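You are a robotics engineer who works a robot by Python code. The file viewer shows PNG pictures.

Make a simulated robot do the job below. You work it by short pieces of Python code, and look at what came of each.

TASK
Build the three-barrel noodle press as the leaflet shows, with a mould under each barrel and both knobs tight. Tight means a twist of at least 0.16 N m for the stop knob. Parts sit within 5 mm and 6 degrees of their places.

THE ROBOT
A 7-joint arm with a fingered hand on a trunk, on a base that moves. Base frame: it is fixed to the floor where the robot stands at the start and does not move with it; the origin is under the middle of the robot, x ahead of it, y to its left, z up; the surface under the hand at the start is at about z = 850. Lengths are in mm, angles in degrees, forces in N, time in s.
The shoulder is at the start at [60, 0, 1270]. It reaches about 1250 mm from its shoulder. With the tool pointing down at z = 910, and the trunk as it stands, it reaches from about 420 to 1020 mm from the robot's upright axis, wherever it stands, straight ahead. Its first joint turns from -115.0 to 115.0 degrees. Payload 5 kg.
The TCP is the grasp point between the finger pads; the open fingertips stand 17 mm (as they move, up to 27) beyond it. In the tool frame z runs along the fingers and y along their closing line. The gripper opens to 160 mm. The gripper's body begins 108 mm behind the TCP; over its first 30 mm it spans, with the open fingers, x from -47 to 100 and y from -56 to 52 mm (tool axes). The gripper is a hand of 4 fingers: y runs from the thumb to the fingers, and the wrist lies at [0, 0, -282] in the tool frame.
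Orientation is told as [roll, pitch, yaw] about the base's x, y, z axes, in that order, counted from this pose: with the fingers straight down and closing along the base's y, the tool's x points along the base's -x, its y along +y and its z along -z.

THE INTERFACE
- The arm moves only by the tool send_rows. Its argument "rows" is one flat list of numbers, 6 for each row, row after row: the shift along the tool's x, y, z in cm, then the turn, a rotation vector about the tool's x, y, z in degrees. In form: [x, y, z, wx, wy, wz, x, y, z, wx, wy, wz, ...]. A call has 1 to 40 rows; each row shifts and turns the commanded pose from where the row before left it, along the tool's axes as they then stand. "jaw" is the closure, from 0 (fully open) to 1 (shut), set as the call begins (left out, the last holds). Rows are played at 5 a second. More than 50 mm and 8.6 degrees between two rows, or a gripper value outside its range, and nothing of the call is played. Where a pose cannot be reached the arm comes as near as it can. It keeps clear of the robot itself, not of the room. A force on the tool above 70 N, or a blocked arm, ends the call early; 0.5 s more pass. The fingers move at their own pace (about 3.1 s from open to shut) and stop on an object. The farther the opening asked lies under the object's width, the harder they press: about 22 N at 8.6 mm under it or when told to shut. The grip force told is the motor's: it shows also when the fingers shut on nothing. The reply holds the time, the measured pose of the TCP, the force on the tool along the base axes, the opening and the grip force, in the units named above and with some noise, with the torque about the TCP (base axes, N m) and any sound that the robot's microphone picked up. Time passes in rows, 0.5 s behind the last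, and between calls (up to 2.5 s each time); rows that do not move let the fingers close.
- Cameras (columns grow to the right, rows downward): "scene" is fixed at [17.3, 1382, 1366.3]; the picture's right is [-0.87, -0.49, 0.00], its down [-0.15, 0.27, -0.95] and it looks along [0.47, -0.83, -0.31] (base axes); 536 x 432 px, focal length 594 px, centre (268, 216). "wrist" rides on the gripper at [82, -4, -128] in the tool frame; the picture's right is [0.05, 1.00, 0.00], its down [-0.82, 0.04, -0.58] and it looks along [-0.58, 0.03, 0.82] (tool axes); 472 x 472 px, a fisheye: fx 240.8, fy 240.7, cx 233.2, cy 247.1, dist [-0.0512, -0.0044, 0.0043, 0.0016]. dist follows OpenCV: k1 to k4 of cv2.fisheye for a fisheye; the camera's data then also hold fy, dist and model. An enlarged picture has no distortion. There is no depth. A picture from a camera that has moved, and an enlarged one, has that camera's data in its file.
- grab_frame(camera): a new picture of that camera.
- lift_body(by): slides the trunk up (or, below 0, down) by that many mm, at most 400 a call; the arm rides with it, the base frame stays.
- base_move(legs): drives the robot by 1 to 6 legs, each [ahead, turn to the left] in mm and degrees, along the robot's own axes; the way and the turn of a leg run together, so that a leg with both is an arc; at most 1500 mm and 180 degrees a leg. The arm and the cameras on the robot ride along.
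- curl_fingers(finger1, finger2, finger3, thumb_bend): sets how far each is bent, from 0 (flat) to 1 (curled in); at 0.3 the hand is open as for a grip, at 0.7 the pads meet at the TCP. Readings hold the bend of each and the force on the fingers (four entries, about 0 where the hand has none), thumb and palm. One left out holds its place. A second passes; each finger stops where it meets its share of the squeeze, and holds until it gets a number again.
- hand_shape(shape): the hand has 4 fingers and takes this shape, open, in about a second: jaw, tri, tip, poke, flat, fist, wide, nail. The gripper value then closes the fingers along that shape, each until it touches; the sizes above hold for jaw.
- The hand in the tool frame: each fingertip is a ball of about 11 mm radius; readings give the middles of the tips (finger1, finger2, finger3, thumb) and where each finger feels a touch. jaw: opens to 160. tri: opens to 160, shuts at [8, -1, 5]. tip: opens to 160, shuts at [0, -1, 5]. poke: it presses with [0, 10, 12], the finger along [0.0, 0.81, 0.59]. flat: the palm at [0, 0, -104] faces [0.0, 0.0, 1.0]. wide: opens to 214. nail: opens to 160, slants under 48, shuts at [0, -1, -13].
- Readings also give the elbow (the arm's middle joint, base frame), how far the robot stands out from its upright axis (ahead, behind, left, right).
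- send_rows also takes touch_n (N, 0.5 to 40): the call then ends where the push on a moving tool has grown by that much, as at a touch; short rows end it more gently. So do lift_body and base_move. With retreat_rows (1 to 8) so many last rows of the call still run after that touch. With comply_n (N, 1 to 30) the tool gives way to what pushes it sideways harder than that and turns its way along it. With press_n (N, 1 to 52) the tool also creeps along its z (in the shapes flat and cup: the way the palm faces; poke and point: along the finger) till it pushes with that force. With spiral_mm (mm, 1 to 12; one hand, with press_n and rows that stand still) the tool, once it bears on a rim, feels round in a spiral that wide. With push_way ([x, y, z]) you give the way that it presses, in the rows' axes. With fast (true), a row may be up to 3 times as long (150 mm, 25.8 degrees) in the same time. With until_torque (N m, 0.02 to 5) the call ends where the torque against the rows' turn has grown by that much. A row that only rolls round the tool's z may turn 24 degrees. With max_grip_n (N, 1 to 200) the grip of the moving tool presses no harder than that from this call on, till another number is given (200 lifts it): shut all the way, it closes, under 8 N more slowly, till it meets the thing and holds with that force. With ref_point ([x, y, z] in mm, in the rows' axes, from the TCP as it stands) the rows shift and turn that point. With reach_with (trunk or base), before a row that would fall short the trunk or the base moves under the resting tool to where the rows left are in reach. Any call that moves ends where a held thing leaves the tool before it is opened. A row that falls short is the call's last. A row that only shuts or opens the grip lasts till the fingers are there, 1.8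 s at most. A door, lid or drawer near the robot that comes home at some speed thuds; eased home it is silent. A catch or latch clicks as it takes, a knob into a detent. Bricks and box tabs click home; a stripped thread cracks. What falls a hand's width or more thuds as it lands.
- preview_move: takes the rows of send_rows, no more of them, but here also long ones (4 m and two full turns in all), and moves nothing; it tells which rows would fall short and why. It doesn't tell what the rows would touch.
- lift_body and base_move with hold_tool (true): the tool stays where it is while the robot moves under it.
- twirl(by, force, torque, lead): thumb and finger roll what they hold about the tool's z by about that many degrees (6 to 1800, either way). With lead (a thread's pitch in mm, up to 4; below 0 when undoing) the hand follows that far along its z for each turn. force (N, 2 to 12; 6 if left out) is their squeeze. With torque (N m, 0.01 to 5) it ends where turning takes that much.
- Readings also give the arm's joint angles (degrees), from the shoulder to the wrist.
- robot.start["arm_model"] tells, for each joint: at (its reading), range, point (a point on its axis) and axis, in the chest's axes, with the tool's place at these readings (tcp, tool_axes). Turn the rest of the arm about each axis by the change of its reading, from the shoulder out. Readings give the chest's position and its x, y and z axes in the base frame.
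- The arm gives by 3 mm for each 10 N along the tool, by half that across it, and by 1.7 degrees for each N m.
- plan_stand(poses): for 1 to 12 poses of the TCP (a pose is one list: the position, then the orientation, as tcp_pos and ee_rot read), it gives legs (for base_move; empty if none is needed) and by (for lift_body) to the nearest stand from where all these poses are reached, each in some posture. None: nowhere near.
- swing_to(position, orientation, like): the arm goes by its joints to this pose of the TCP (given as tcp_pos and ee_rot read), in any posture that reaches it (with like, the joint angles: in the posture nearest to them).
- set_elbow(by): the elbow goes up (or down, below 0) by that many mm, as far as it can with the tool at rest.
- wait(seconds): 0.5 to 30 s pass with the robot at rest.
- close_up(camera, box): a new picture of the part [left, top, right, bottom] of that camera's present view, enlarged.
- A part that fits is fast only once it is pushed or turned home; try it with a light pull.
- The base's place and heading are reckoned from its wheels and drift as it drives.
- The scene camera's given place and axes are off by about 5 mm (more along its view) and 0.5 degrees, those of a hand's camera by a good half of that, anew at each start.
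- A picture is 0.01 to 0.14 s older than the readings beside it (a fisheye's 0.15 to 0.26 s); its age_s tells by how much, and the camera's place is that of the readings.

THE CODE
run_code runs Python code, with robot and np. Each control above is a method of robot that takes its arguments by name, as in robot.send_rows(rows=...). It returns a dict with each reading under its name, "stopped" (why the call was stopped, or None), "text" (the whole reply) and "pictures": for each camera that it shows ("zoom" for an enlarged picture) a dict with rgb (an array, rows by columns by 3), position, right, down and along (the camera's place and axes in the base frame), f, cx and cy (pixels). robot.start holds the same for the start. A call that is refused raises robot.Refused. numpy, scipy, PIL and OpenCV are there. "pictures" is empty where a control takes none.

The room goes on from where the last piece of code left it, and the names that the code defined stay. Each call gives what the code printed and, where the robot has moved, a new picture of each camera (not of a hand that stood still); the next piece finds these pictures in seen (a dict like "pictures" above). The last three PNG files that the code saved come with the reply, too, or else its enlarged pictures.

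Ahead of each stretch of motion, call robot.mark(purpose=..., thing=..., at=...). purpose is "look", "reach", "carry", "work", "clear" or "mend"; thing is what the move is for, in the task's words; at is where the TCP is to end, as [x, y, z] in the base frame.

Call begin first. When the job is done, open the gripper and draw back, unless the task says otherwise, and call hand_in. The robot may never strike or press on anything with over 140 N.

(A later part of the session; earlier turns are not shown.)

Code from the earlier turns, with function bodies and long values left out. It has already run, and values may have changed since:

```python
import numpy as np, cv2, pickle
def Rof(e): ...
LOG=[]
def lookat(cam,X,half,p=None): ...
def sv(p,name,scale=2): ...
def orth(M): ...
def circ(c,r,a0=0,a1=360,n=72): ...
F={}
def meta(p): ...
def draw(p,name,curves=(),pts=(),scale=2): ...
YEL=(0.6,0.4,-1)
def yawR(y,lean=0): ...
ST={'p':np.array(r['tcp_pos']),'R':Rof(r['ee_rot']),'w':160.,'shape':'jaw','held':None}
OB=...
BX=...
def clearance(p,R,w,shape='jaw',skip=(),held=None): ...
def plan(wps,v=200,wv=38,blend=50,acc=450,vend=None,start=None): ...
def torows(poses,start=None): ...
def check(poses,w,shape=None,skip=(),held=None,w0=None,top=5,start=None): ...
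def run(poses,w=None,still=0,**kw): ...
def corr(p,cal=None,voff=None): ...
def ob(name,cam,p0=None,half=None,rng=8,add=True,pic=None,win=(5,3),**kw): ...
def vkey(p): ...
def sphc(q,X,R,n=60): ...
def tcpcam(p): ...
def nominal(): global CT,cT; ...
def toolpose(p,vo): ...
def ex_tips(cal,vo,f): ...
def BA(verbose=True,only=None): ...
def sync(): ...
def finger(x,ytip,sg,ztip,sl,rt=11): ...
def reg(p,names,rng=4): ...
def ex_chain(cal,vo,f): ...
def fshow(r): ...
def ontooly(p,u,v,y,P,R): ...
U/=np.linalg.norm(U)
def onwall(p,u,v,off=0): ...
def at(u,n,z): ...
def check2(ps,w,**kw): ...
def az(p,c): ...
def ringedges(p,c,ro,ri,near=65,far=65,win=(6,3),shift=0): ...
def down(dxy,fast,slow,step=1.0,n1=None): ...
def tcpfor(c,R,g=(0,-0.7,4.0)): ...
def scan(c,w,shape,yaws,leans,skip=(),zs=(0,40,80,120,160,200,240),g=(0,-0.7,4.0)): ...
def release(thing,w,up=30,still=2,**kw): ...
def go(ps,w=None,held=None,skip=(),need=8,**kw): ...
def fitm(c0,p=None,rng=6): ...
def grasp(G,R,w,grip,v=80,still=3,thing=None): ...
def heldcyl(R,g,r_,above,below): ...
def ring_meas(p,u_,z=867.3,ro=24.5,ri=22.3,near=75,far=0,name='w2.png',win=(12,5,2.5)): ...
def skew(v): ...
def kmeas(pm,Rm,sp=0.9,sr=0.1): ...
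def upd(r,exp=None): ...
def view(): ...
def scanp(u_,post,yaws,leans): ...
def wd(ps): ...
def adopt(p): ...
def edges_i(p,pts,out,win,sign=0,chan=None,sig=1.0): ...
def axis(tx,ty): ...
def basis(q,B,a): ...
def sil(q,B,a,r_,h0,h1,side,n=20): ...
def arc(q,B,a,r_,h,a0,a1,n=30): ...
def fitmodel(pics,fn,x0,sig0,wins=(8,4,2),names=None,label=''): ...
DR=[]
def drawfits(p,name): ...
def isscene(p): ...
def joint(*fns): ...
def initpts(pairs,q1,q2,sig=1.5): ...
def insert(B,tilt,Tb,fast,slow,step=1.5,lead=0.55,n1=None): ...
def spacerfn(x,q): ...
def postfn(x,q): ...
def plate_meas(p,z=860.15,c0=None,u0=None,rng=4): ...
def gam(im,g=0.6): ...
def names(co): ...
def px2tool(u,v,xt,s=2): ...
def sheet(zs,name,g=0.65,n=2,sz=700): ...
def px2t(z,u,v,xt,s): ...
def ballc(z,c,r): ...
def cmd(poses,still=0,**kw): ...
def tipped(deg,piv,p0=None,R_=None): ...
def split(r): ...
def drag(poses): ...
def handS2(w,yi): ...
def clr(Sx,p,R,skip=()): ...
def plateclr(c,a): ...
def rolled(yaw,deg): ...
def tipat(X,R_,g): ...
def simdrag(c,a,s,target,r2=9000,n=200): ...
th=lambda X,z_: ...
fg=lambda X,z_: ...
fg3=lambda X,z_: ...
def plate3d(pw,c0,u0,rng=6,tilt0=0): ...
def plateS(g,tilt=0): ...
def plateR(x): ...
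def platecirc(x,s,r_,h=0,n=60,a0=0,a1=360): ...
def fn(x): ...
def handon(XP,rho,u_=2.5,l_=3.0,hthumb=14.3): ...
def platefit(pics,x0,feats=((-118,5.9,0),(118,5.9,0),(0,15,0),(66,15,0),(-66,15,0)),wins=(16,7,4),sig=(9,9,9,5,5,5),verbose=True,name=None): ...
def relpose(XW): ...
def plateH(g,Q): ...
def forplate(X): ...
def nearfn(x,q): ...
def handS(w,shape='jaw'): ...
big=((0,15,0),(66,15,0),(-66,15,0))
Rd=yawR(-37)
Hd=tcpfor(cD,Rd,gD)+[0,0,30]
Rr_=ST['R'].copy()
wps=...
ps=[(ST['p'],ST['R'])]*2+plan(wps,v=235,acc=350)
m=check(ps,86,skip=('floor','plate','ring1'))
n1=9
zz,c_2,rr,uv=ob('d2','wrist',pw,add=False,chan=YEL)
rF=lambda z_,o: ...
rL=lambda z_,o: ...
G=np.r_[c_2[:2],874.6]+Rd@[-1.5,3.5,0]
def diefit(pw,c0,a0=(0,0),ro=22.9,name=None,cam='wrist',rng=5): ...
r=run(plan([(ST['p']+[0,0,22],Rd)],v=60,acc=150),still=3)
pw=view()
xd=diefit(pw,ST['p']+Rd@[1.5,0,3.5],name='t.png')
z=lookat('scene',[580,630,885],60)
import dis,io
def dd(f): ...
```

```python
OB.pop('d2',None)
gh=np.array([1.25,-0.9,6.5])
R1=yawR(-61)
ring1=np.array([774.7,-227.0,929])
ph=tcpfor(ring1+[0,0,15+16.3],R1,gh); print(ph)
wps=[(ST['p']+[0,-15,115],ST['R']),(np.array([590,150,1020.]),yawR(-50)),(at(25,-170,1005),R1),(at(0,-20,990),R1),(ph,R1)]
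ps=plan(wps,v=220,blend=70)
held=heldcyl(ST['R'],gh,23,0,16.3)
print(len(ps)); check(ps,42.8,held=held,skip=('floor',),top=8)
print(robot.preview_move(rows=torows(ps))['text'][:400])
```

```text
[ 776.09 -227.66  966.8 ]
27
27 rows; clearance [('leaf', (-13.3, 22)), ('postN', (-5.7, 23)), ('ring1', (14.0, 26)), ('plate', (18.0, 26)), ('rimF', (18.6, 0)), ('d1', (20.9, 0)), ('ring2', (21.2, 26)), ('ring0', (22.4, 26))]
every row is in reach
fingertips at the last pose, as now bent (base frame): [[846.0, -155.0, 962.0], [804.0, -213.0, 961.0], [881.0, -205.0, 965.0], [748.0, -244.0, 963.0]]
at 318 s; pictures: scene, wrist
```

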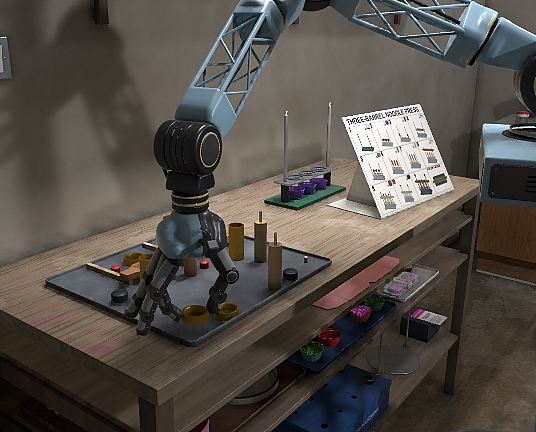

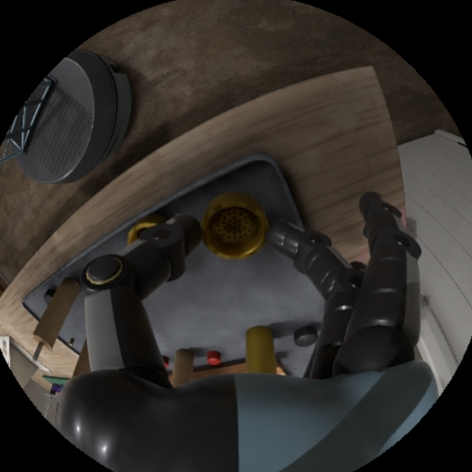

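```python
wps=[(ST['p']+[0,-10,110],ST['R']),(at(230,-45,1172),R1),(at(10,-35,1178),R1),(at(0,-3,1030),R1),(ph,R1)]
ps=plan(wps,v=230,blend=70)
print(len(ps)); m=check(ps,42.8,held=held,skip=('floor',),top=8)
robot.mark(purpose='carry',thing='die',at=(ph-[0,0,19]).tolist())
r=go(ps,held=held,need=12,still=5)
pw=view()
print(ST['p'],r['opening'] if 'opening' in r else r.keys())
sv(pw,'w.png')
xd=diefit(pw,ST['p']+ST['R']@gh,name='d.png'); print(xd)
```

```text
28
28 rows; clearance [('ring1', (14.0, 27)), ('plate', (18.0, 27)), ('rimF', (18.8, 0)), ('d1', (21.1, 0)), ('ring2', (21.2, 27)), ('ring0', (22.4, 27)), ('postN', (25.3, 20)), ('rimL', (27.8, 0))]
28 rows; clearance [('ring1', (14.0, 27)), ('plate', (18.0, 27)), ('rimF', (18.8, 0)), ('d1', (21.1, 0)), ('ring2', (21.2, 27))]
wrist high: max z 1458, max n 772
t 325.0 tcp [775.7, -228.8, 965.8] [-0.1, 0.2, -61.1] F [0.28, -0.03, -1.31] T [0.0, 0.0, 0.0] w 42.6 grip 5.8 [0.0, 4.2, 0.0, 0.1, 4.2, 0.0] 
   dev [-0.39 -1.14 -1.    0.13  0.18 -0.1 ] est [ 775.81 -228.21  966.15]
    ['touch: [-, [1.9, 21.8, 6.0], -, [-0.2, -24.2, 5.0]]', 'stops so far: 1, the hardest at 72 N']
[ 776.09 -228.25  965.96] dict_keys(['stopped', 'text', 't', 'tcp_pos', 'ee_rot', 'contact_force', 'mean force', 'torque', 'gripper_width', 'grasp_force', 'shape', 'bend', 'finger forces', 'fingertips', 'touch', 'joint angles', 'elbow', "joints allow a turn about the tool's z of", 'trunk travel left (down, up)', 'robot x, y, heading', 'stands out', 'chest position', 'chest axes', 'stops so far', 'pictures'])
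 [ 774.81 -227.16  959.9    -1.      0.55] +- [0.06 0.09 0.19 0.23 0.21] [(29, 0.29), (29, 0.22), (22, 1.04)]
[ 774.81 -227.16  959.9    -1.      0.55]
at 325 s; pictures: scene, wrist, w.png, d.png
```

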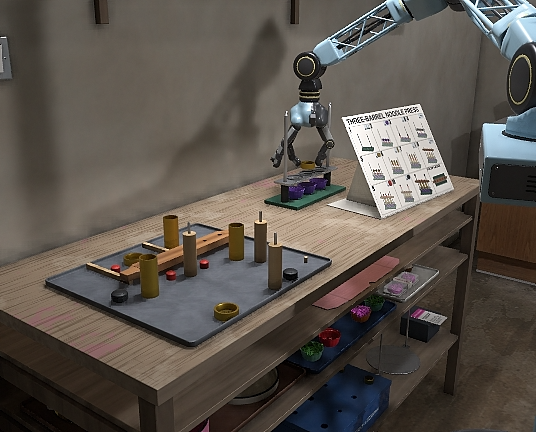

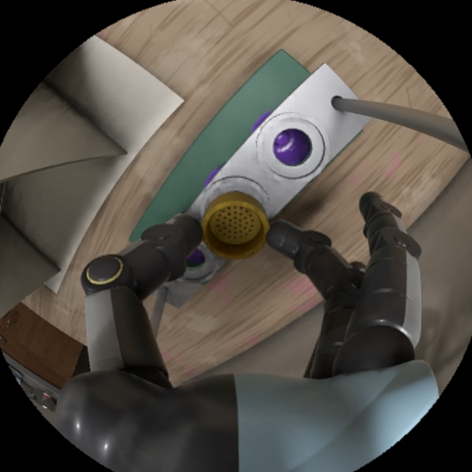

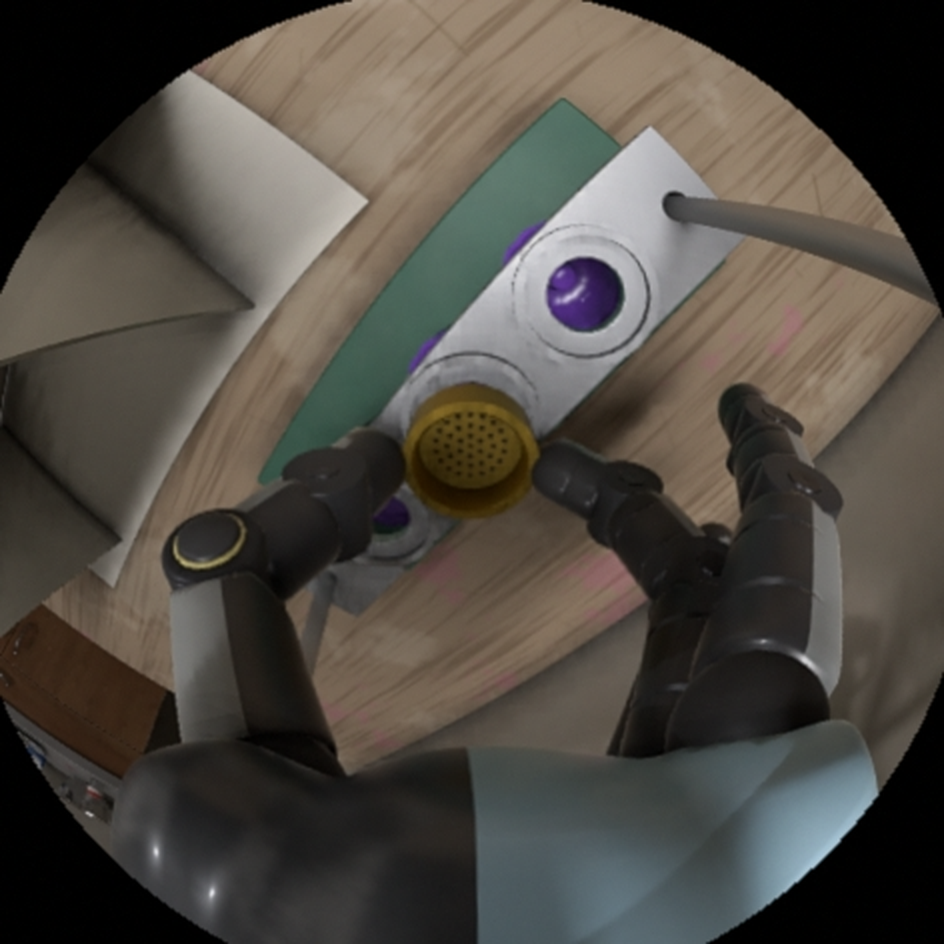

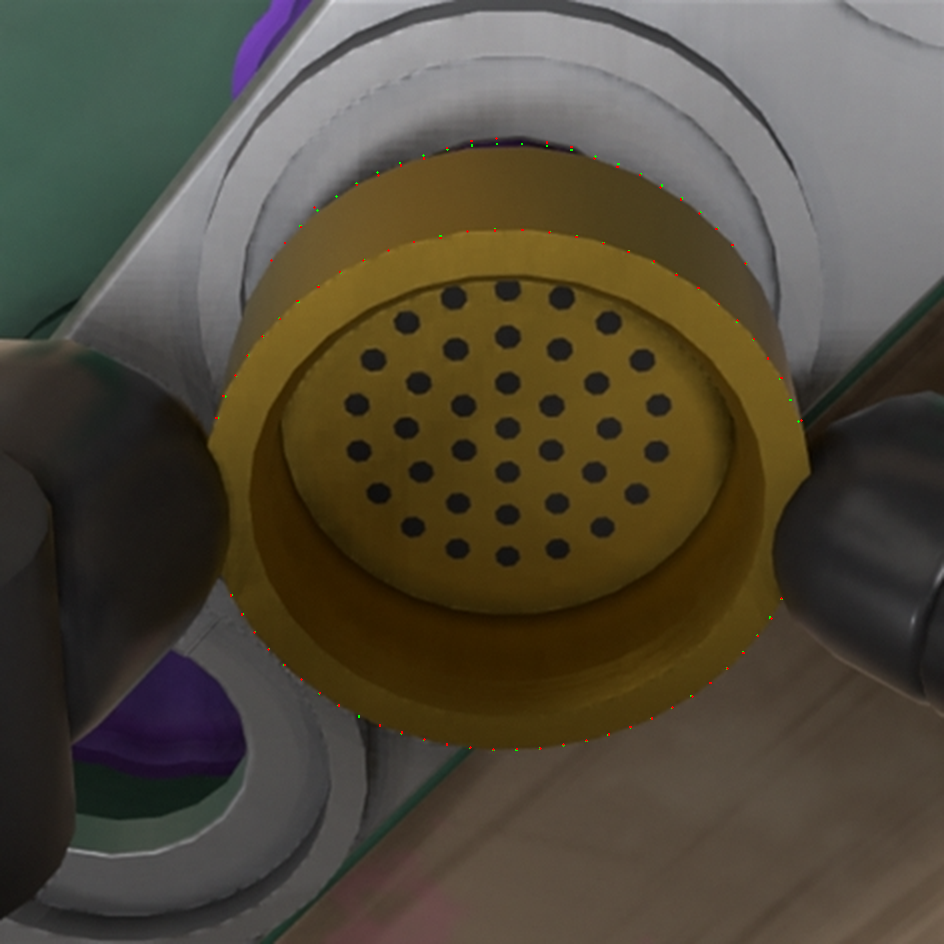

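```python
import types
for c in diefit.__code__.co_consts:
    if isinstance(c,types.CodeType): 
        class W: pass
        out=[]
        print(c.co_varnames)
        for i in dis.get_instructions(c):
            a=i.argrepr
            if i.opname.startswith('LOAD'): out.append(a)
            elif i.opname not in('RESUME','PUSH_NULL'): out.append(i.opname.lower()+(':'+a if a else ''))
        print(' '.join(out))
dd(fitmodel); dd(arc); dd(sil); dd(edges_i); dd(basis); dd(platecirc); print(big)
```

```text
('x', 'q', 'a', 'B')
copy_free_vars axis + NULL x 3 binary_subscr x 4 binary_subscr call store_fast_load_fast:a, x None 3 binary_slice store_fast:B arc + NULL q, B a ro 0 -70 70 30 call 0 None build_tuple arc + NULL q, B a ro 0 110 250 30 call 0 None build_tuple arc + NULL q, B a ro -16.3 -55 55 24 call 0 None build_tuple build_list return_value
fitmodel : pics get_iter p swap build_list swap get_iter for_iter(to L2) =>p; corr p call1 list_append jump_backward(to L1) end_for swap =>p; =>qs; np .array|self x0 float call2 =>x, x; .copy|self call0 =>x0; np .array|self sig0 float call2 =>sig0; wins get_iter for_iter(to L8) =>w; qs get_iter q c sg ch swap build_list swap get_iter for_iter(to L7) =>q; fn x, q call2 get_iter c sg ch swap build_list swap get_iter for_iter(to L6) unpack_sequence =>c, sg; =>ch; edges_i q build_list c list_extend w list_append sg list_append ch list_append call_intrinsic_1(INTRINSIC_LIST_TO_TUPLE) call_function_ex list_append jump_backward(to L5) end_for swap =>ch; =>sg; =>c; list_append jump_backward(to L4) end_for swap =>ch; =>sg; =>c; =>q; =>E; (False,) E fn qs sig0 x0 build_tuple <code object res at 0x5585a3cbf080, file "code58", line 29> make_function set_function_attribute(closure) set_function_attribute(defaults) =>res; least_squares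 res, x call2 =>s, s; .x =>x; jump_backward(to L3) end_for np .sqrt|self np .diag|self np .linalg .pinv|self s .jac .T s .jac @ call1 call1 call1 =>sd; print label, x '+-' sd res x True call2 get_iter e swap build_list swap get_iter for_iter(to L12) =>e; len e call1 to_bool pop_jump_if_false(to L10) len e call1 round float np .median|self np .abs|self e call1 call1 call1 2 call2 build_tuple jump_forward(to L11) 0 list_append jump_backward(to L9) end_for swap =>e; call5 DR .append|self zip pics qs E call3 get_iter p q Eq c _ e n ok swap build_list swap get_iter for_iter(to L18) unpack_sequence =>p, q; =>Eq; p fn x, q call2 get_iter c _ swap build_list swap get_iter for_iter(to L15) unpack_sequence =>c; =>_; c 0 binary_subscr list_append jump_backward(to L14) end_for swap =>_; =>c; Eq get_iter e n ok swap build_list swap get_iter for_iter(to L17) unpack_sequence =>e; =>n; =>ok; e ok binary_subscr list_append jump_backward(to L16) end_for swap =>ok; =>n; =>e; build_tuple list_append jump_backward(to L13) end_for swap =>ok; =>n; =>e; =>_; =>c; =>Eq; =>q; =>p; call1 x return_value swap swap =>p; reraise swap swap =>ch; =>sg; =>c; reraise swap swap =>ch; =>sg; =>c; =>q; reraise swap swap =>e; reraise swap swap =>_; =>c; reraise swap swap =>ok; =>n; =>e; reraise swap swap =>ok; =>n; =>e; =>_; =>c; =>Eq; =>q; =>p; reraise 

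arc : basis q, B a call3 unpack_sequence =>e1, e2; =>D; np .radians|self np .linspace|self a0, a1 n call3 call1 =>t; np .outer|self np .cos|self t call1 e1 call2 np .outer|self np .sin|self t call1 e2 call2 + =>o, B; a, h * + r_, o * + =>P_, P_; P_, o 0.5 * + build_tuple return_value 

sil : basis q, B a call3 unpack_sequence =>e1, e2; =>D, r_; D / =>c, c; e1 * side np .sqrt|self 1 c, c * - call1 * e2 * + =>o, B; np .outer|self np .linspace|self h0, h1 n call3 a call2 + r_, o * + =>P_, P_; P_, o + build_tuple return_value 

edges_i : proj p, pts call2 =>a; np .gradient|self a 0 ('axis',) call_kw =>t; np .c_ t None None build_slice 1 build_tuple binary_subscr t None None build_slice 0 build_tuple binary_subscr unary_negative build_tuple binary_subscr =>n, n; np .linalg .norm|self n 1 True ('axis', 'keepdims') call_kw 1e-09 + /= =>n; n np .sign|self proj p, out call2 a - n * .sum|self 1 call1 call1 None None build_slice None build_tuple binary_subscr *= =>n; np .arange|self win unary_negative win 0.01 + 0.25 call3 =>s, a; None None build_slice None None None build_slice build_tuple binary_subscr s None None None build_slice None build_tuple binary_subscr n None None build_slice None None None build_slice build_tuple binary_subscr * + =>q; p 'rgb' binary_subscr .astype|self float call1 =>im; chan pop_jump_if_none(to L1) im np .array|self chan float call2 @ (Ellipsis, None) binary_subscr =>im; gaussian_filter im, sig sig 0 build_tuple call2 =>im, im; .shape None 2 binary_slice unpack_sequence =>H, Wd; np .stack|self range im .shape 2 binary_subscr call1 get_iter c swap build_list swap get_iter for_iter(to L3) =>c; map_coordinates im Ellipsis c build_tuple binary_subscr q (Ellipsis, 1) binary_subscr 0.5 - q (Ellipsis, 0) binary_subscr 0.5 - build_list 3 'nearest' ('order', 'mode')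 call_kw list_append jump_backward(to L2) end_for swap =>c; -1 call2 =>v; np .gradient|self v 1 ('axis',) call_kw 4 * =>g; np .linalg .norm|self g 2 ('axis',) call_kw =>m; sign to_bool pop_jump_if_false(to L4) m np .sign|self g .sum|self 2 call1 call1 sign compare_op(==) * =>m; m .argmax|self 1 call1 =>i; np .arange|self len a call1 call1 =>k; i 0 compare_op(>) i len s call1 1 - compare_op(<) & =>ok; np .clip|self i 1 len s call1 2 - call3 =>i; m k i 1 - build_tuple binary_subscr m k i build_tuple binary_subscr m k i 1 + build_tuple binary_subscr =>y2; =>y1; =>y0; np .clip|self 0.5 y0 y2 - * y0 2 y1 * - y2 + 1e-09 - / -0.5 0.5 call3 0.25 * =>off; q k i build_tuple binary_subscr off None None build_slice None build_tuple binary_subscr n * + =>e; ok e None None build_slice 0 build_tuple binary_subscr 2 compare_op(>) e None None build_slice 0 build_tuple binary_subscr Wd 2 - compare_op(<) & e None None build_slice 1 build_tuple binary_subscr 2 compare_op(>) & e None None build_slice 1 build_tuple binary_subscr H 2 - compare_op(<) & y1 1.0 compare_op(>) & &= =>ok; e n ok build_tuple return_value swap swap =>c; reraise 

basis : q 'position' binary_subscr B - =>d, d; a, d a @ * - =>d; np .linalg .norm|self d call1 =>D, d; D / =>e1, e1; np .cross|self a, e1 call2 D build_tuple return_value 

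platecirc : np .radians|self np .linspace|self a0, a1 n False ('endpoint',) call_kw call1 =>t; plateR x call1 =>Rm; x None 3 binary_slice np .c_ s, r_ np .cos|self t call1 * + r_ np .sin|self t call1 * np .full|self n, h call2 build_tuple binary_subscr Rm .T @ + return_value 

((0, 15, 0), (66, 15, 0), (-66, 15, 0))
at 325 s; pictures: none, as the robot has not moved
```

```python
Z=np.array([0,0,1.])
z1=lookat('wrist',ring1+[0,0,0],40,pw); z0=lookat('wrist',at(66,0,927),36,pw)
def ringfit(z,c0,arcs,name=None,sig=(3,3,0.01),wins=(10,5,3)):
    def fn(x,q): return [(arc(q,x[:3],Z,r_,h,a0,a1,n),0,None) for r_,h,a0,a1,n in arcs]
    DR.clear(); x_=fitmodel([z],fn,list(c0),sig,wins=wins)
    if name: drawfits(z,name)
    return x_
xr0=ringfit(z0,np.array([774.7,-227,928.8])+66*U,[(15,-4,-180,180,50),(23.5,0,-60,60,30),(27.2,0,120,240,30)],'r0.png',sig=(3,3,2))
xr1=ringfit(z1,[774.7,-227,xr0[2]],[(23.5,0,-75,75,30),(27.2,0,-60,60,30)],'r1.png',wins=(6,4,3))
print(xr0-66*U, xr1)
```

```text
[ 783.14 -161.    929.85] +- [0.05 0.03 0.16] [(50, 0.59), (30, 0.25), (28, 0.36)]
 [ 774.55 -225.93  929.85] +- [0.03 0.03 0.01] [(30, 0.21), (30, 0.27)]
[ 774.64 -226.45  929.85] [ 774.55 -225.93  929.85]
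at 325 s; pictures: r0.png, r1.png
```

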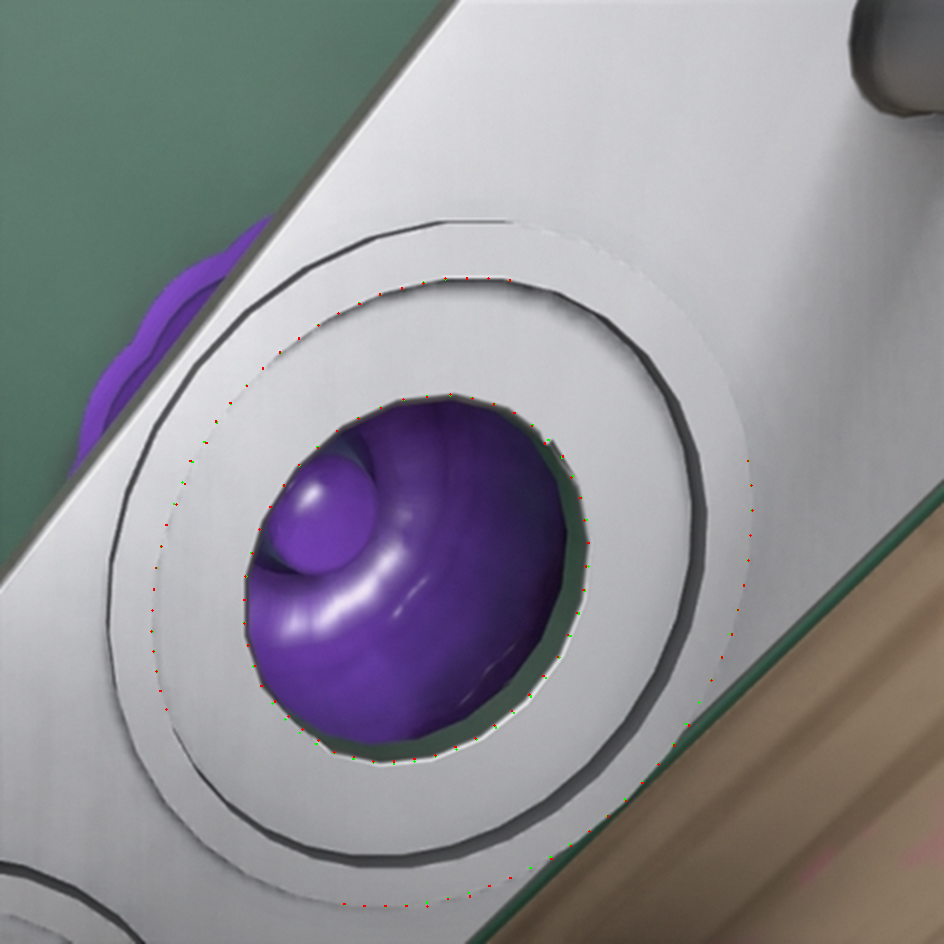

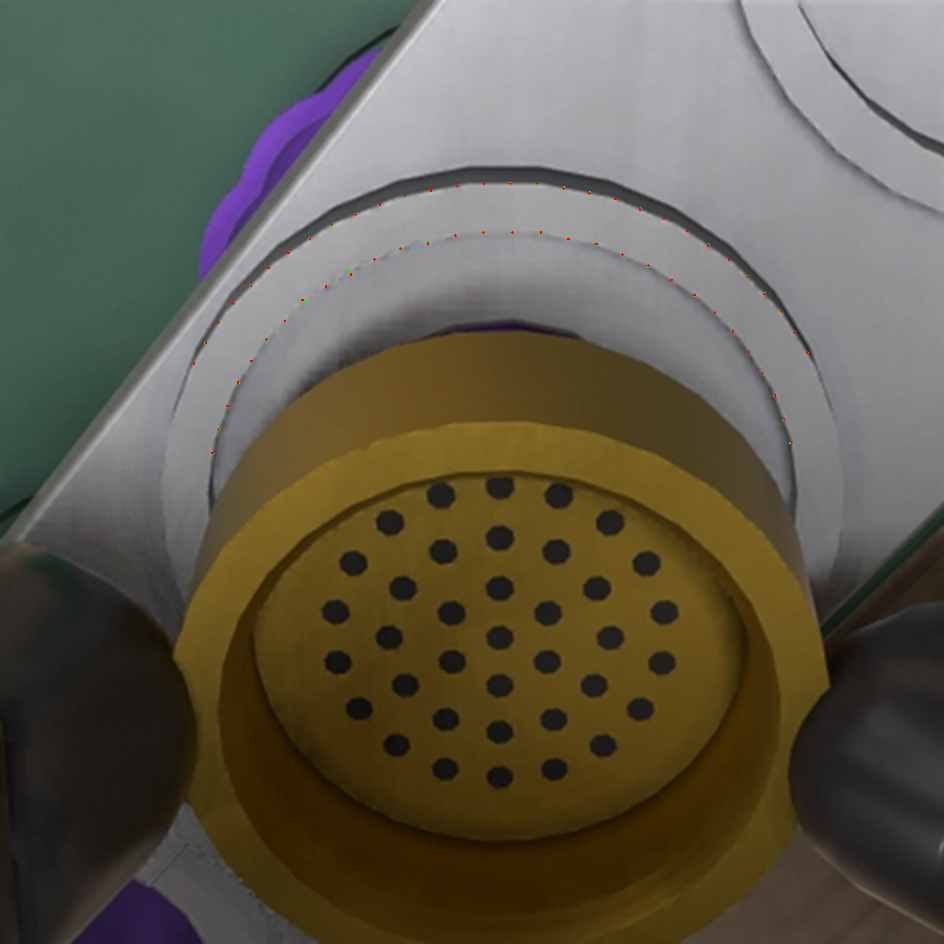

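```python
B=xd[:3]-16.3*axis(*xd[3:])
ps=insert(B,xd[3:],(774.65,-226.2),11,11,step=1.1)
robot.mark(purpose='carry',thing='die',at=ps[-1][0].tolist())
r=run(ps,touch_n=2)
pw=view(); xd=diefit(pw,ST['p']+ST['R']@gh,name='d.png'); print(r['stopped'])
```

```text
t 328.3 tcp [777.9, -227.2, 947.3] [-0.8, 0.8, -61.1] F [0.1, -0.8, -1.2] T [0.01, -0.01, 0.01] w 42.8 grip 6.2 [0.1, 4.6, 0.1, 0.0, 4.7, 0.0] STOP: stopped in row 13: the force on the tool changed by as much as was asked; the commanded po
   dev [ 1.87  0.15  3.37 -0.3   0.02 -0.01] est [ 776.67 -227.39  947.29]
    ['touch: [-, [1.6, 22.3, 6.4], -, [0.2, -23.5, 5.0]]', 'stops so far: 1, the hardest at 72 N']
 [ 775.4  -226.5   941.31   -0.32    0.14] +- [0.06 0.08 0.18 0.24 0.2 ] [(29, 0.4), (30, 0.36), (24, 0.71)]
stopped in row 13: the force on the tool changed by as much as was asked; the commanded pose now lies on the row's line, as far along as the tool got
at 328 s; pictures: scene, wrist, d.png
```

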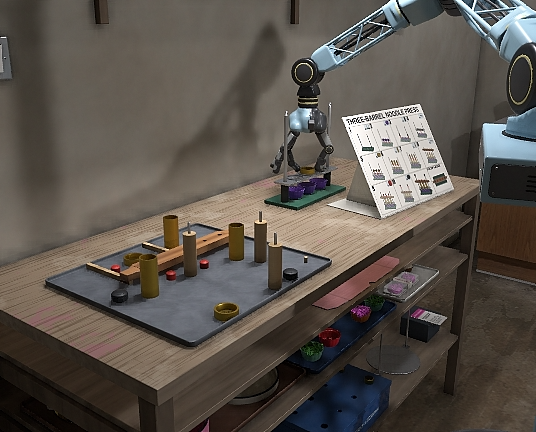

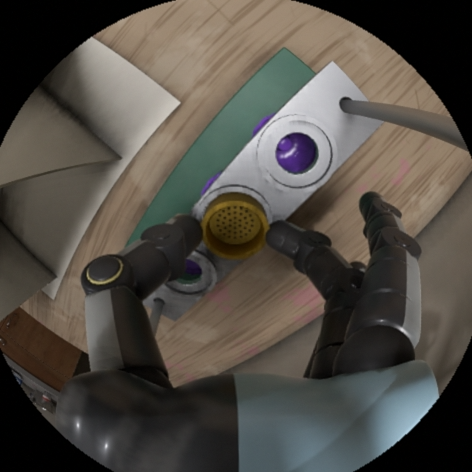

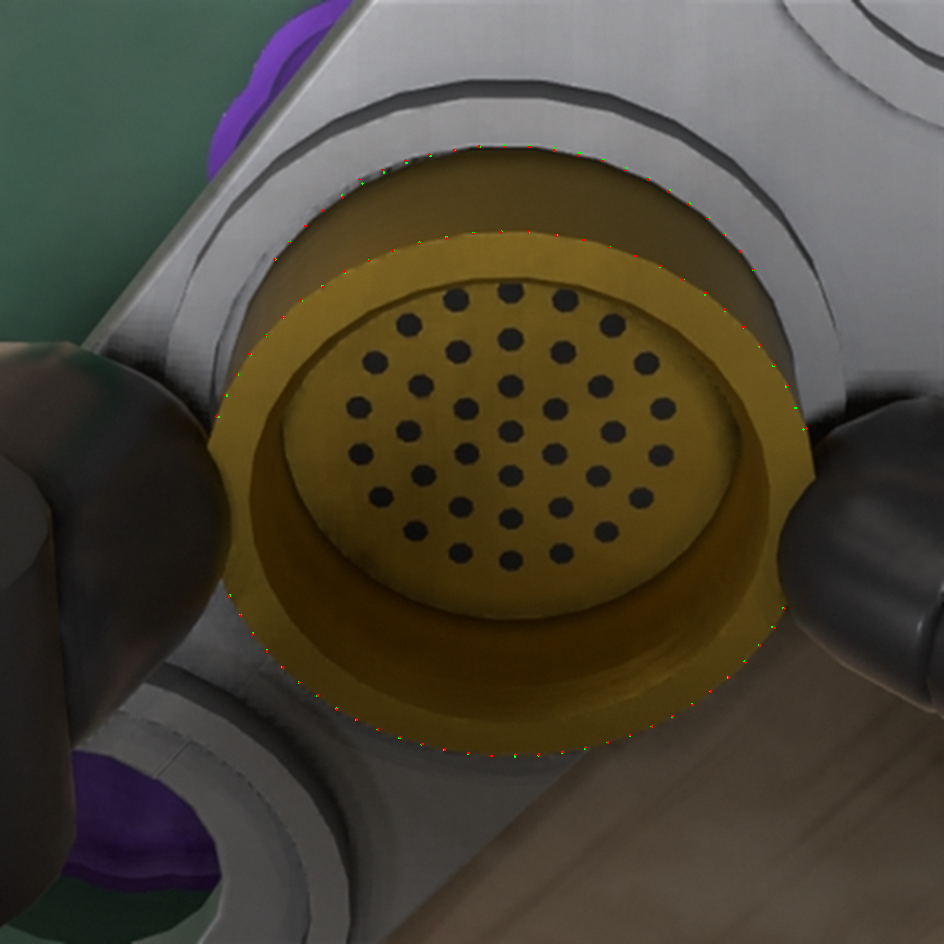

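```python
def tipsT(r):
    p=np.array(r['tcp_pos']);R=Rof(r['ee_rot'])
    return np.array(r['fingertips'])
for l in LOG[-8:]:
    rr=l if isinstance(l,dict) else l[0]
    print(rr['t'],rr['tcp_pos'],rr['gripper_width'],rr['grasp_force'],rr['fingertips'],rr['bend'])
print(np.round(handS(43,'tip'),1))
```

```text
303.5 [785.1, -227.5, 921.8] 70.5 0.2 [[30.8, 122.8, -13.1], [-0.7, 46.2, 5.8], [-30.5, 121.9, -13.2], [-1.0, -46.4, 4.2]] [0.02, 0.52, 0.02, 0.53]
310.6 [574.3, 632.8, 903.6] 84.2 0.0 [[30.8, 122.8, -13.1], [-0.1, 53.7, 6.3], [-30.5, 121.9, -13.2], [0.4, -54.6, 3.4]] [0.02, 0.49, 0.02, 0.49]
313.1 [574.7, 633.1, 903.7] 54.7 0.0 [[30.0, 123.3, -15.0], [0.0, 37.4, 6.0], [-29.7, 122.7, -12.1], [0.4, -39.7, 3.8]] [0.02, 0.57, 0.04, 0.56]
314.8 [578.4, 632.6, 874.9] 54.3 0.1 [[30.0, 123.3, -15.0], [0.0, 37.4, 6.0], [-30.4, 123.6, -13.3], [0.4, -39.7, 3.8]] [0.02, 0.57, 0.02, 0.56]
316.7 [578.2, 632.8, 874.5] 42.8 6.1 [[29.9, 98.2, 3.3], [0.1, 30.7, 5.7], [-30.4, 103.7, 2.6], [0.1, -34.0, 4.5]] [0.24, 0.6, 0.18, 0.59]
318.3 [577.8, 633.3, 898.7] 42.8 6.1 [[30.1, 95.2, 5.4], [0.1, 30.7, 5.7], [-30.3, 101.5, 2.8], [0.1, -34.0, 4.5]] [0.27, 0.6, 0.19, 0.59]
325.0 [775.7, -228.8, 965.8] 42.6 5.8 [[30.1, 95.2, 5.4], [0.1, 30.7, 5.7], [-30.6, 101.6, 3.1], [0.1, -34.0, 4.5]] [0.27, 0.6, 0.19, 0.59]
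328.3 [777.9, -227.2, 947.3] 42.8 6.2 [[30.1, 95.2, 5.4], [0.1, 30.7, 5.7], [-30.6, 101.6, 3.1], [0.1, -34.0, 4.5]] [0.27, 0.6, 0.19, 0.59]
[[   0.   -38.  -112.    15. ]
 [   0.   -42.3 -103.8   15. ]
 [   0.   -46.5  -95.5   15. ]
 ...
 [  30.   115.8  -25.3   11. ]
 [  30.   119.9  -19.7   11. ]
 [  30.   124.   -14.    11. ]]
at 328 s; pictures: none, as the robot has not moved
```

```python
for rr in LOG:
    if rr.get('shape') in('tip','nail') and rr['grasp_force']>0.8:
        print(rr['t'],rr['shape'],rr['tcp_pos'][2],rr['gripper_width'],rr['grasp_force'],rr['bend'],rr['finger forces'],[rr['fingertips'][i][1:] for i in (0,2)])
```

```text
23.1 tip 887.0 52.5 3.2 [0.14, 0.57, 0.16, 0.57] [0.0, 3.8, 0.0, 0.1, 4.0, 0.1] [[108.2, -0.3], [108.9, -2.4]]
28.5 tip 915.9 52.1 4.2 [0.17, 0.57, 0.17, 0.57] [0.0, 3.3, 0.0, 0.0, 3.5, 0.1] [[107.1, -2.8], [107.5, -1.7]]
31.3 tip 894.9 52.1 4.2 [0.17, 0.57, 0.17, 0.57] [0.1, 3.4, 0.1, 0.0, 3.3, 0.0] [[107.1, -2.8], [107.5, -1.7]]
42.8 tip 888.2 52.6 4.8 [0.21, 0.58, 0.19, 0.57] [0.0, 5.0, 0.1, 0.1, 4.9, 0.0] [[102.6, 1.2], [104.0, 0.5]]
49.3 tip 916.7 52.6 5.6 [0.23, 0.58, 0.22, 0.57] [0.0, 4.4, 0.1, 0.1, 4.4, 0.1] [[100.5, 1.6], [101.1, 1.3]]
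51.8 tip 896.0 52.6 4.9 [0.23, 0.58, 0.22, 0.57] [0.0, 4.1, 0.1, 0.0, 4.4, 0.1] [[100.5, 1.6], [100.2, 2.2]]
63.6 tip 888.3 53.1 4.8 [0.2, 0.57, 0.16, 0.57] [0.0, 4.3, 0.0, 0.0, 4.4, 0.1] [[103.5, -0.2], [106.9, -0.6]]
70.4 tip 916.2 52.8 5.1 [0.23, 0.57, 0.16, 0.57] [0.1, 4.0, 0.0, 0.0, 4.0, 0.0] [[99.3, 1.9], [106.1, -0.3]]
72.6 tip 896.8 52.8 4.8 [0.23, 0.57, 0.16, 0.57] [0.0, 4.4, 0.0, 0.0, 4.6, 0.1] [[99.3, 1.9], [106.1, -0.3]]
83.1 tip 903.5 19.9 6.9 [0.2, 0.66, 0.21, 0.64] [0.0, 5.4, 0.0, 0.0, 5.3, 0.0] [[103.0, 1.2], [102.5, 1.1]]
88.1 tip 1188.6 19.8 6.8 [0.28, 0.66, 0.27, 0.64] [0.1, 5.2, 0.1, 0.0, 5.2, 0.0] [[93.2, 4.2], [93.4, 4.3]]
91.3 tip 1149.4 17.8 7.6 [0.28, 0.66, 0.27, 0.65] [0.0, 5.9, 0.1, 0.0, 6.0, 0.0] [[93.2, 4.2], [93.4, 4.3]]
95.3 tip 915.9 17.3 6.2 [0.28, 0.66, 0.27, 0.65] [0.0, 5.8, 0.0, 0.1, 6.3, 0.0] [[93.2, 4.2], [93.4, 4.3]]
97.1 tip 912.0 17.3 7.1 [0.28, 0.66, 0.27, 0.65] [0.0, 6.5, 0.0, 0.0, 6.6, 0.0] [[93.2, 4.2], [93.4, 4.3]]
238.1 tip 877.7 39.9 22.3 [0.21, 0.64, 0.27, 0.6] [0.0, 20.1, 0.0, 0.1, 20.9, 0.1] [[101.3, 2.6], [94.1, 5.0]]
239.3 tip 877.8 39.7 22.5 [0.23, 0.64, 0.27, 0.6] [0.0, 19.1, 0.0, 0.0, 20.1, 0.1] [[99.3, 2.7], [94.1, 5.0]]
240.6 tip 878.1 38.9 22.0 [0.23, 0.64, 0.27, 0.6] [0.1, 18.1, 0.1, 0.0, 17.5, 0.1] [[99.3, 2.7], [94.1, 5.0]]
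241.9 tip 878.3 38.3 21.7 [0.23, 0.64, 0.27, 0.6] [0.0, 16.9, 0.1, 0.1, 16.9, 0.1] [[99.3, 2.7], [94.1, 5.0]]
243.2 tip 878.6 37.9 21.9 [0.23, 0.64, 0.27, 0.6] [0.0, 15.4, 0.0, 0.1, 15.7, 0.0] [[99.3, 2.7], [94.1, 5.0]]
244.5 tip 878.6 37.9 22.3 [0.23, 0.64, 0.27, 0.6] [0.1, 15.3, 0.0, 0.0, 15.9, 0.1] [[99.3, 2.7], [94.1, 5.0]]
245.8 tip 878.2 37.6 21.8 [0.23, 0.64, 0.27, 0.6] [0.0, 13.7, 0.0, 0.1, 15.0, 0.0] [[99.3, 2.7], [94.1, 5.0]]
247.1 tip 880.6 37.6 21.6 [0.23, 0.64, 0.27, 0.6] [0.0, 13.4, 0.0, 0.0, 14.6, 0.0] [[99.3, 2.7], [94.1, 5.0]]
248.4 tip 881.2 37.6 21.7 [0.23, 0.64, 0.27, 0.6] [0.0, 13.3, 0.0, 0.0, 14.4, 0.0] [[99.3, 2.7], [94.1, 5.0]]
250.5 tip 888.4 37.6 22.3 [0.23, 0.64, 0.27, 0.6] [0.0, 13.2, 0.1, 0.1, 14.4, 0.0] [[99.3, 2.7], [94.1, 5.0]]
254.0 tip 904.9 37.6 22.0 [0.23, 0.64, 0.27, 0.6] [0.1, 12.6, 0.0, 0.0, 13.4, 0.0] [[99.3, 2.7], [94.1, 5.0]]
256.6 tip 895.0 37.6 21.9 [0.23, 0.64, 0.27, 0.6] [0.0, 12.7, 0.0, 0.1, 13.7, 0.0] [[99.3, 2.7], [94.1, 5.0]]
267.9 tip 874.2 53.5 7.0 [0.27, 0.57, 0.23, 0.56] [0.0, 6.3, 0.1, 0.1, 6.9, 0.0] [[94.5, 3.4], [100.3, 2.4]]
268.9 tip 874.2 52.6 14.0 [0.26, 0.58, 0.27, 0.56] [0.0, 12.5, 0.0, 0.0, 13.1, 0.0] [[95.0, 4.7], [95.0, 4.4]]
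271.4 tip 885.1 52.0 14.2 [0.26, 0.58, 0.27, 0.57] [0.1, 12.3, 0.0, 0.0, 11.9, 0.0] [[95.0, 4.7], [95.0, 4.4]]
274.4 tip 885.0 52.1 14.4 [0.26, 0.58, 0.27, 0.57] [0.0, 12.4, 0.1, 0.0, 11.9, 0.0] [[95.0, 4.7], [95.0, 4.4]]
281.3 tip 1153.9 51.8 13.6 [0.26, 0.58, 0.27, 0.57] [0.1, 13.4, 0.0, 0.1, 12.5, 0.1] [[95.0, 4.7], [95.0, 4.4]]
283.8 tip 1132.3 51.8 13.8 [0.26, 0.58, 0.27, 0.57] [0.0, 13.4, 0.1, 0.1, 12.4, 0.1] [[95.0, 4.7], [95.0, 4.4]]
284.7 tip 1132.0 51.8 14.0 [0.26, 0.58, 0.27, 0.57] [0.0, 13.3, 0.0, 0.1, 12.5, 0.0] [[95.0, 4.7], [95.0, 4.4]]
287.0 tip 1120.0 51.8 14.0 [0.26, 0.58, 0.27, 0.57] [0.0, 13.9, 0.0, 0.1, 11.5, 0.0] [[95.0, 4.7], [95.0, 4.4]]
289.5 tip 1096.5 32.1 14.0 [0.27, 0.63, 0.27, 0.62] [0.0, 17.5, 0.0, 0.0, 27.4, 0.1] [[95.0, 4.7], [95.0, 4.4]]
290.2 tip 1096.7 32.1 13.9 [0.27, 0.63, 0.27, 0.62] [0.0, 17.7, 0.0, 0.0, 28.4, 0.0] [[95.0, 4.7], [95.0, 4.4]]
316.7 tip 874.5 42.8 6.1 [0.24, 0.6, 0.18, 0.59] [0.1, 4.6, 0.0, 0.0, 4.6, 0.0] [[98.2, 3.3], [103.7, 2.6]]
318.3 tip 898.7 42.8 6.1 [0.27, 0.6, 0.19, 0.59] [0.0, 4.5, 0.1, 0.0, 4.6, 0.0] [[95.2, 5.4], [101.5, 2.8]]
325.0 tip 965.8 42.6 5.8 [0.27, 0.6, 0.19, 0.59] [0.0, 4.2, 0.0, 0.1, 4.2, 0.0] [[95.2, 5.4], [101.6, 3.1]]
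328.3 tip 947.3 42.8 6.2 [0.27, 0.6, 0.19, 0.59] [0.1, 4.6, 0.1, 0.0, 4.7, 0.0] [[95.2, 5.4], [101.6, 3.1]]
at 328 s; pictures: none, as the robot has not moved
```

```python
OB['D1']=(774.7,-226.5,23,925,941.3)
gD=np.array([0,-1,5.3])
print('d3'); scan([873.1,455.3,868.8],54,'tip',[-125,-115,-105,-95,-85],[8,10,12],skip=('d3','floor'),zs=(0,20,40,80),g=gD)
print('far'); scan(at(-66,0,941),54,'tip',[-115,-105,-97,-90,-80],[8,10,12],skip=('floor','ring2','plate'),g=gD)
print('d1'); scan([559.6,562,868.8],54,'tip',[30,45,55,65,82,100],[10,12,14],skip=('d1','floor'),zs=(0,20,40,80),g=gD)
print('near'); scan(at(66,0,941),54,'tip',[40,48,55,62,70,80],[10,12,14],skip=('floor','ring0','plate'),g=gD)
```

```text
d3
lean 8 -125:11bar -115:8bar -105:6bar -95:5bar -85:6bar
lean 10 -125:11bar -115:8bar -105:6bar -95:5bar -85:6bar
lean 12 -125:12bar -115:8bar -105:6bar -95:5bar -85:6bar
far
lean 8 -115:11postF -105:14postF -97:14postF -90:14postF -80:11postF
lean 10 -115:16postF -105:18postF -97:18postF -90:18postF -80:16postF
lean 12 -115:20postF -105:22postF -97:23postF -90:23postF -80:20postF
d1
lean 10 30:-3rimF 45:-3rimF 55:-1rimF 65:1rimF 82:2rimF 100:1rimF
lean 12 30:-3rimF 45:-3rimF 55:-1rimF 65:1rimF 82:2rimF 100:1rimF
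lean 14 30:-3rimF 45:-3rimF 55:-1rimF 65:1rimF 82:2rimF 100:1rimF
near
lean 10 40:6postN 48:10postN 55:14postN 62:14leaf 70:-2leaf 80:0leaf
lean 12 40:10postN 48:14postN 55:18postN 62:13leaf 70:-2leaf 80:0leaf
lean 14 40:13ring1 48:17ring1 55:18leaf 62:12leaf 70:-2leaf 80:1leaf
at 328 s; pictures: none, as the robot has not moved
```

```python
IDLE=np.array([[sx*30,y_,z_,11.5] for sx in(1,-1) for y_,z_ in((95,5.4),(103,2),(112,-4),(92,-8),(88,-22),(82,-36),(75,-50))])
def scan2(c,w,yaws,leans,skip=(),zs=(0,20,40,80,120,160,200,240),g=gD,shape='tip',extra=None):
    H=IDLE if extra is None else np.vstack([IDLE,extra])
    for l in leans:
        s=[]
        for y_ in yaws:
            R_=yawR(y_,l); best={}
            for dz in zs:
                for k,v in clearance(tcpfor(np.array(c)+[0,0,dz],R_,g),R_,w,shape,skip,H).items(): best[k]=min(v,best.get(k,1e9))
            o=sorted(best,key=best.get)[:2]
            s.append('%d:'%y_+'/'.join('%.0f%s'%(best[k],k) for k in o))
        print('lean',l,'  '.join(s))
scan2([559.6,562,868.8],53,[-10,-5,0,5,10,82],[10,12],skip=('d1','floor'),zs=(0,20))
scan2([873.1,455.3,868.8],53,[-150,-140,-130,-120,-105],[8,10],skip=('d3','floor'),zs=(0,20))
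scan2(at(66,0,941),54,[45,50,55,60],[10,12],skip=('floor','ring0','plate'))
scan2(at(-66,0,941),54,[-120,-110,-100],[8,10],skip=('floor','ring2','plate'))
for y_,c in((5,[559.6,562,868.8]),(-125,[873.1,455.3,868.8]),(-115,[873.1,455.3,868.8])):
    R_=yawR(y_,10);print(tcpfor(c,R_,gD)+IDLE[[0,7],:3]@R_.T)
```

```text
lean 10 -10:-8rimF/1rimL  -5:-5rimF/6rimL  0:2rimF/9rimL  5:5rimF/8rimL  10:3rimF/8rimL  82:2rimF/23pAp
lean 12 -10:-9rimF/0rimL  -5:-6rimF/5rimL  0:2rimF/10rimL  5:5rimF/9rimL  10:3rimF/9rimL  82:2rimF/19pAp
lean 8 -150:1stick0/7rimB  -140:-2stick0/3rimB  -130:-2stick0/1rimB  -120:7rimB/10bar  -105:7bar/10rimB
lean 10 -150:2stick0/7rimB  -140:-1stick0/4rimB  -130:-1stick0/2rimB  -120:8rimB/10bar  -105:7bar/10rimB
lean 10 45:8postN/16ring1  50:11postN/19ring1  55:14postN/22leaf  60:15postN/16leaf
lean 12 45:13postN/16ring1  50:16postN/19ring1  55:18postN/20leaf  60:15leaf/20postN
lean 8 -120:10postF/26ring1  -110:13postF/32ring1  -100:14postF/38m2
lean 10 -120:14postF/26ring1  -110:17postF/32ring1  -100:18postF/38m2
[[521.82 655.06 863.49]
 [580.68 660.21 873.91]]
[[968.67 424.42 863.49]
 [934.78 376.02 873.91]]
[[972.58 441.49 863.49]
 [947.61 387.94 873.91]]
at 328 s; pictures: none, as the robot has not moved
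```

```python
Rp=yawR(-113,10)
c3=np.array([873.1,455.3,868.8])
p0=ST['p'].copy(); Rn=ST['R']
wps=[(p0+[0,0,80],Rn),(at(10,-25,1165),Rn),(at(200,-20,1168),yawR(-70,2)),(tcpfor(c3+[0,-40,170],Rp,gD),Rp),(tcpfor(c3+[0,0,90],Rp,gD),Rp),(tcpfor(c3+[0,0,28],Rp,gD),Rp)]
ps=[(p0,Rn)]*2+plan(wps,v=240,blend=70)
check(ps,54,skip=('floor','D1','ring1'),top=8)
robot.mark(purpose='reach',thing='die',at=tcpfor(c3,Rp,gD).tolist())
r=go(ps,w=54,skip=('D1','ring1','plate'),need=10,still=5)
pw=view(); xd=diefit(pw,c3+[0,0,2.5],name='d.png')
z=lookat('scene',at(0,0,930),120); sv(z,'s.png',1)
```

```text
26 rows; clearance [('plate', (5.3, 0)), ('bar', (14.5, 25)), ('ring2', (16.7, 0)), ('postN', (18.3, 9)), ('d3', (18.5, 25)), ('ring0', (19.3, 1)), ('rimB', (30.5, 25)), ('m1', (38.1, 0))]
26 rows; clearance [('bar', (14.5, 25)), ('ring2', (16.7, 0)), ('postN', (18.3, 9)), ('d3', (18.5, 25)), ('ring0', (19.3, 1))]
wrist high: max z 1449, max n 792
t 335.4 tcp [871.9, 455.6, 903.5] [0.1, -9.8, -112.8] F [-0.05, 0.12, -0.15] T [0.03, 0.0, 0.0] w 53.6 grip 0.1 [0.0, 0.0, 0.0, 0.0, 0.1, 0.1] 
   dev [-2.48 -0.16  1.48  0.15 -0.17  0.22] est [872.66 455.79 903.13]
    ['stops so far: 1, the hardest at 72 N']
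 [874.43 452.31 868.73   0.49   1.55] +- [0.07 0.14 0.22 0.29 0.2 ] [(30, 0.49), (30, 0.56), (22, 0.31)]
at 335 s; pictures: scene, wrist, d.png, s.png
```

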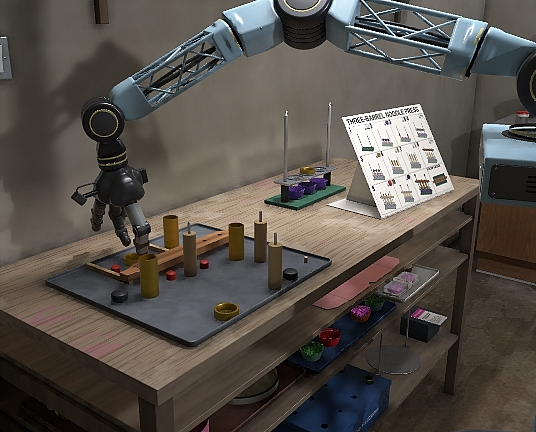

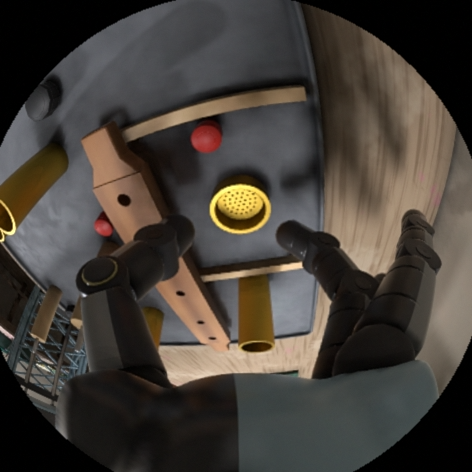

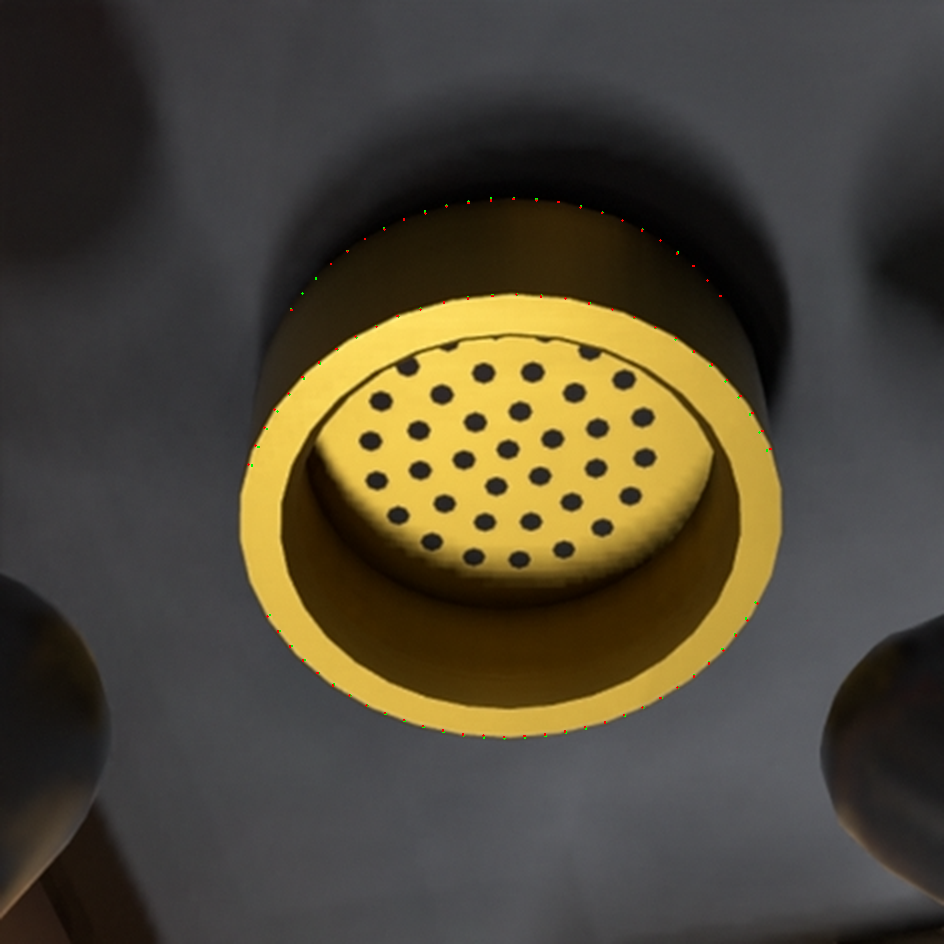

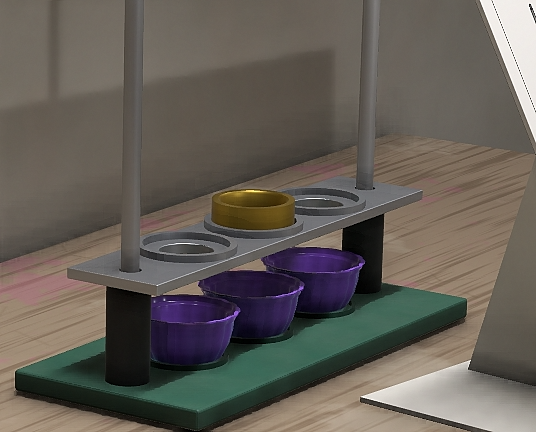

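```python
def cylfit(pw,c0,ro,H,a0=(0,0),name=None,cam='wrist',sig=(4,4,3,4,4),wins=(14,7,3),z=None):
    zz=z if z is not None else lookat(cam,c0,ro*1.3+8,pw)
    def fn(x,q):
        a=axis(x[3],x[4]);B=x[:3]
        return [(arc(q,B,a,ro,0,-70,70,30),0,None),(arc(q,B,a,ro,0,110,250,30),0,None),(arc(q,B,a,ro,-H,-55,55,24),0,None)]
    DR.clear(); x_=fitmodel([zz],fn,[*c0,*a0],sig,wins=wins)
    if name: drawfits(zz,name)
    return x_
xd=cylfit(pw,[875,454,871],22.5,16)
xd=cylfit(pw,[875,454,871],22.5,16,sig=(4,4,3,.01,.01))
xd2=cylfit(pw,[875,454,871],22.5,15.5)
print(F.get('d3'), pw['position'])
```

```text
[874.97 454.07 871.13   0.47   1.54] +- [0.06 0.13 0.21 0.28 0.19] [(30, 0.5), (30, 0.59), (24, 0.31)]
 [874.99 454.16 871.73   0.     0.  ] +- [0.06 0.11 0.16 0.01 0.01] [(15, 2.6), (30, 0.18), (24, 0.2)]
 [875.12 454.57 871.85   0.34   1.04] +- [0.06 0.12 0.2  0.25 0.19] [(30, 0.38), (30, 0.36), (24, 0.23)]
[873.45 454.96 870.35  22.94] [ 906.8  552.4 1014.7]
at 335 s; pictures: 732_zoom.png, 733_zoom.png, 734_zoom.png
```

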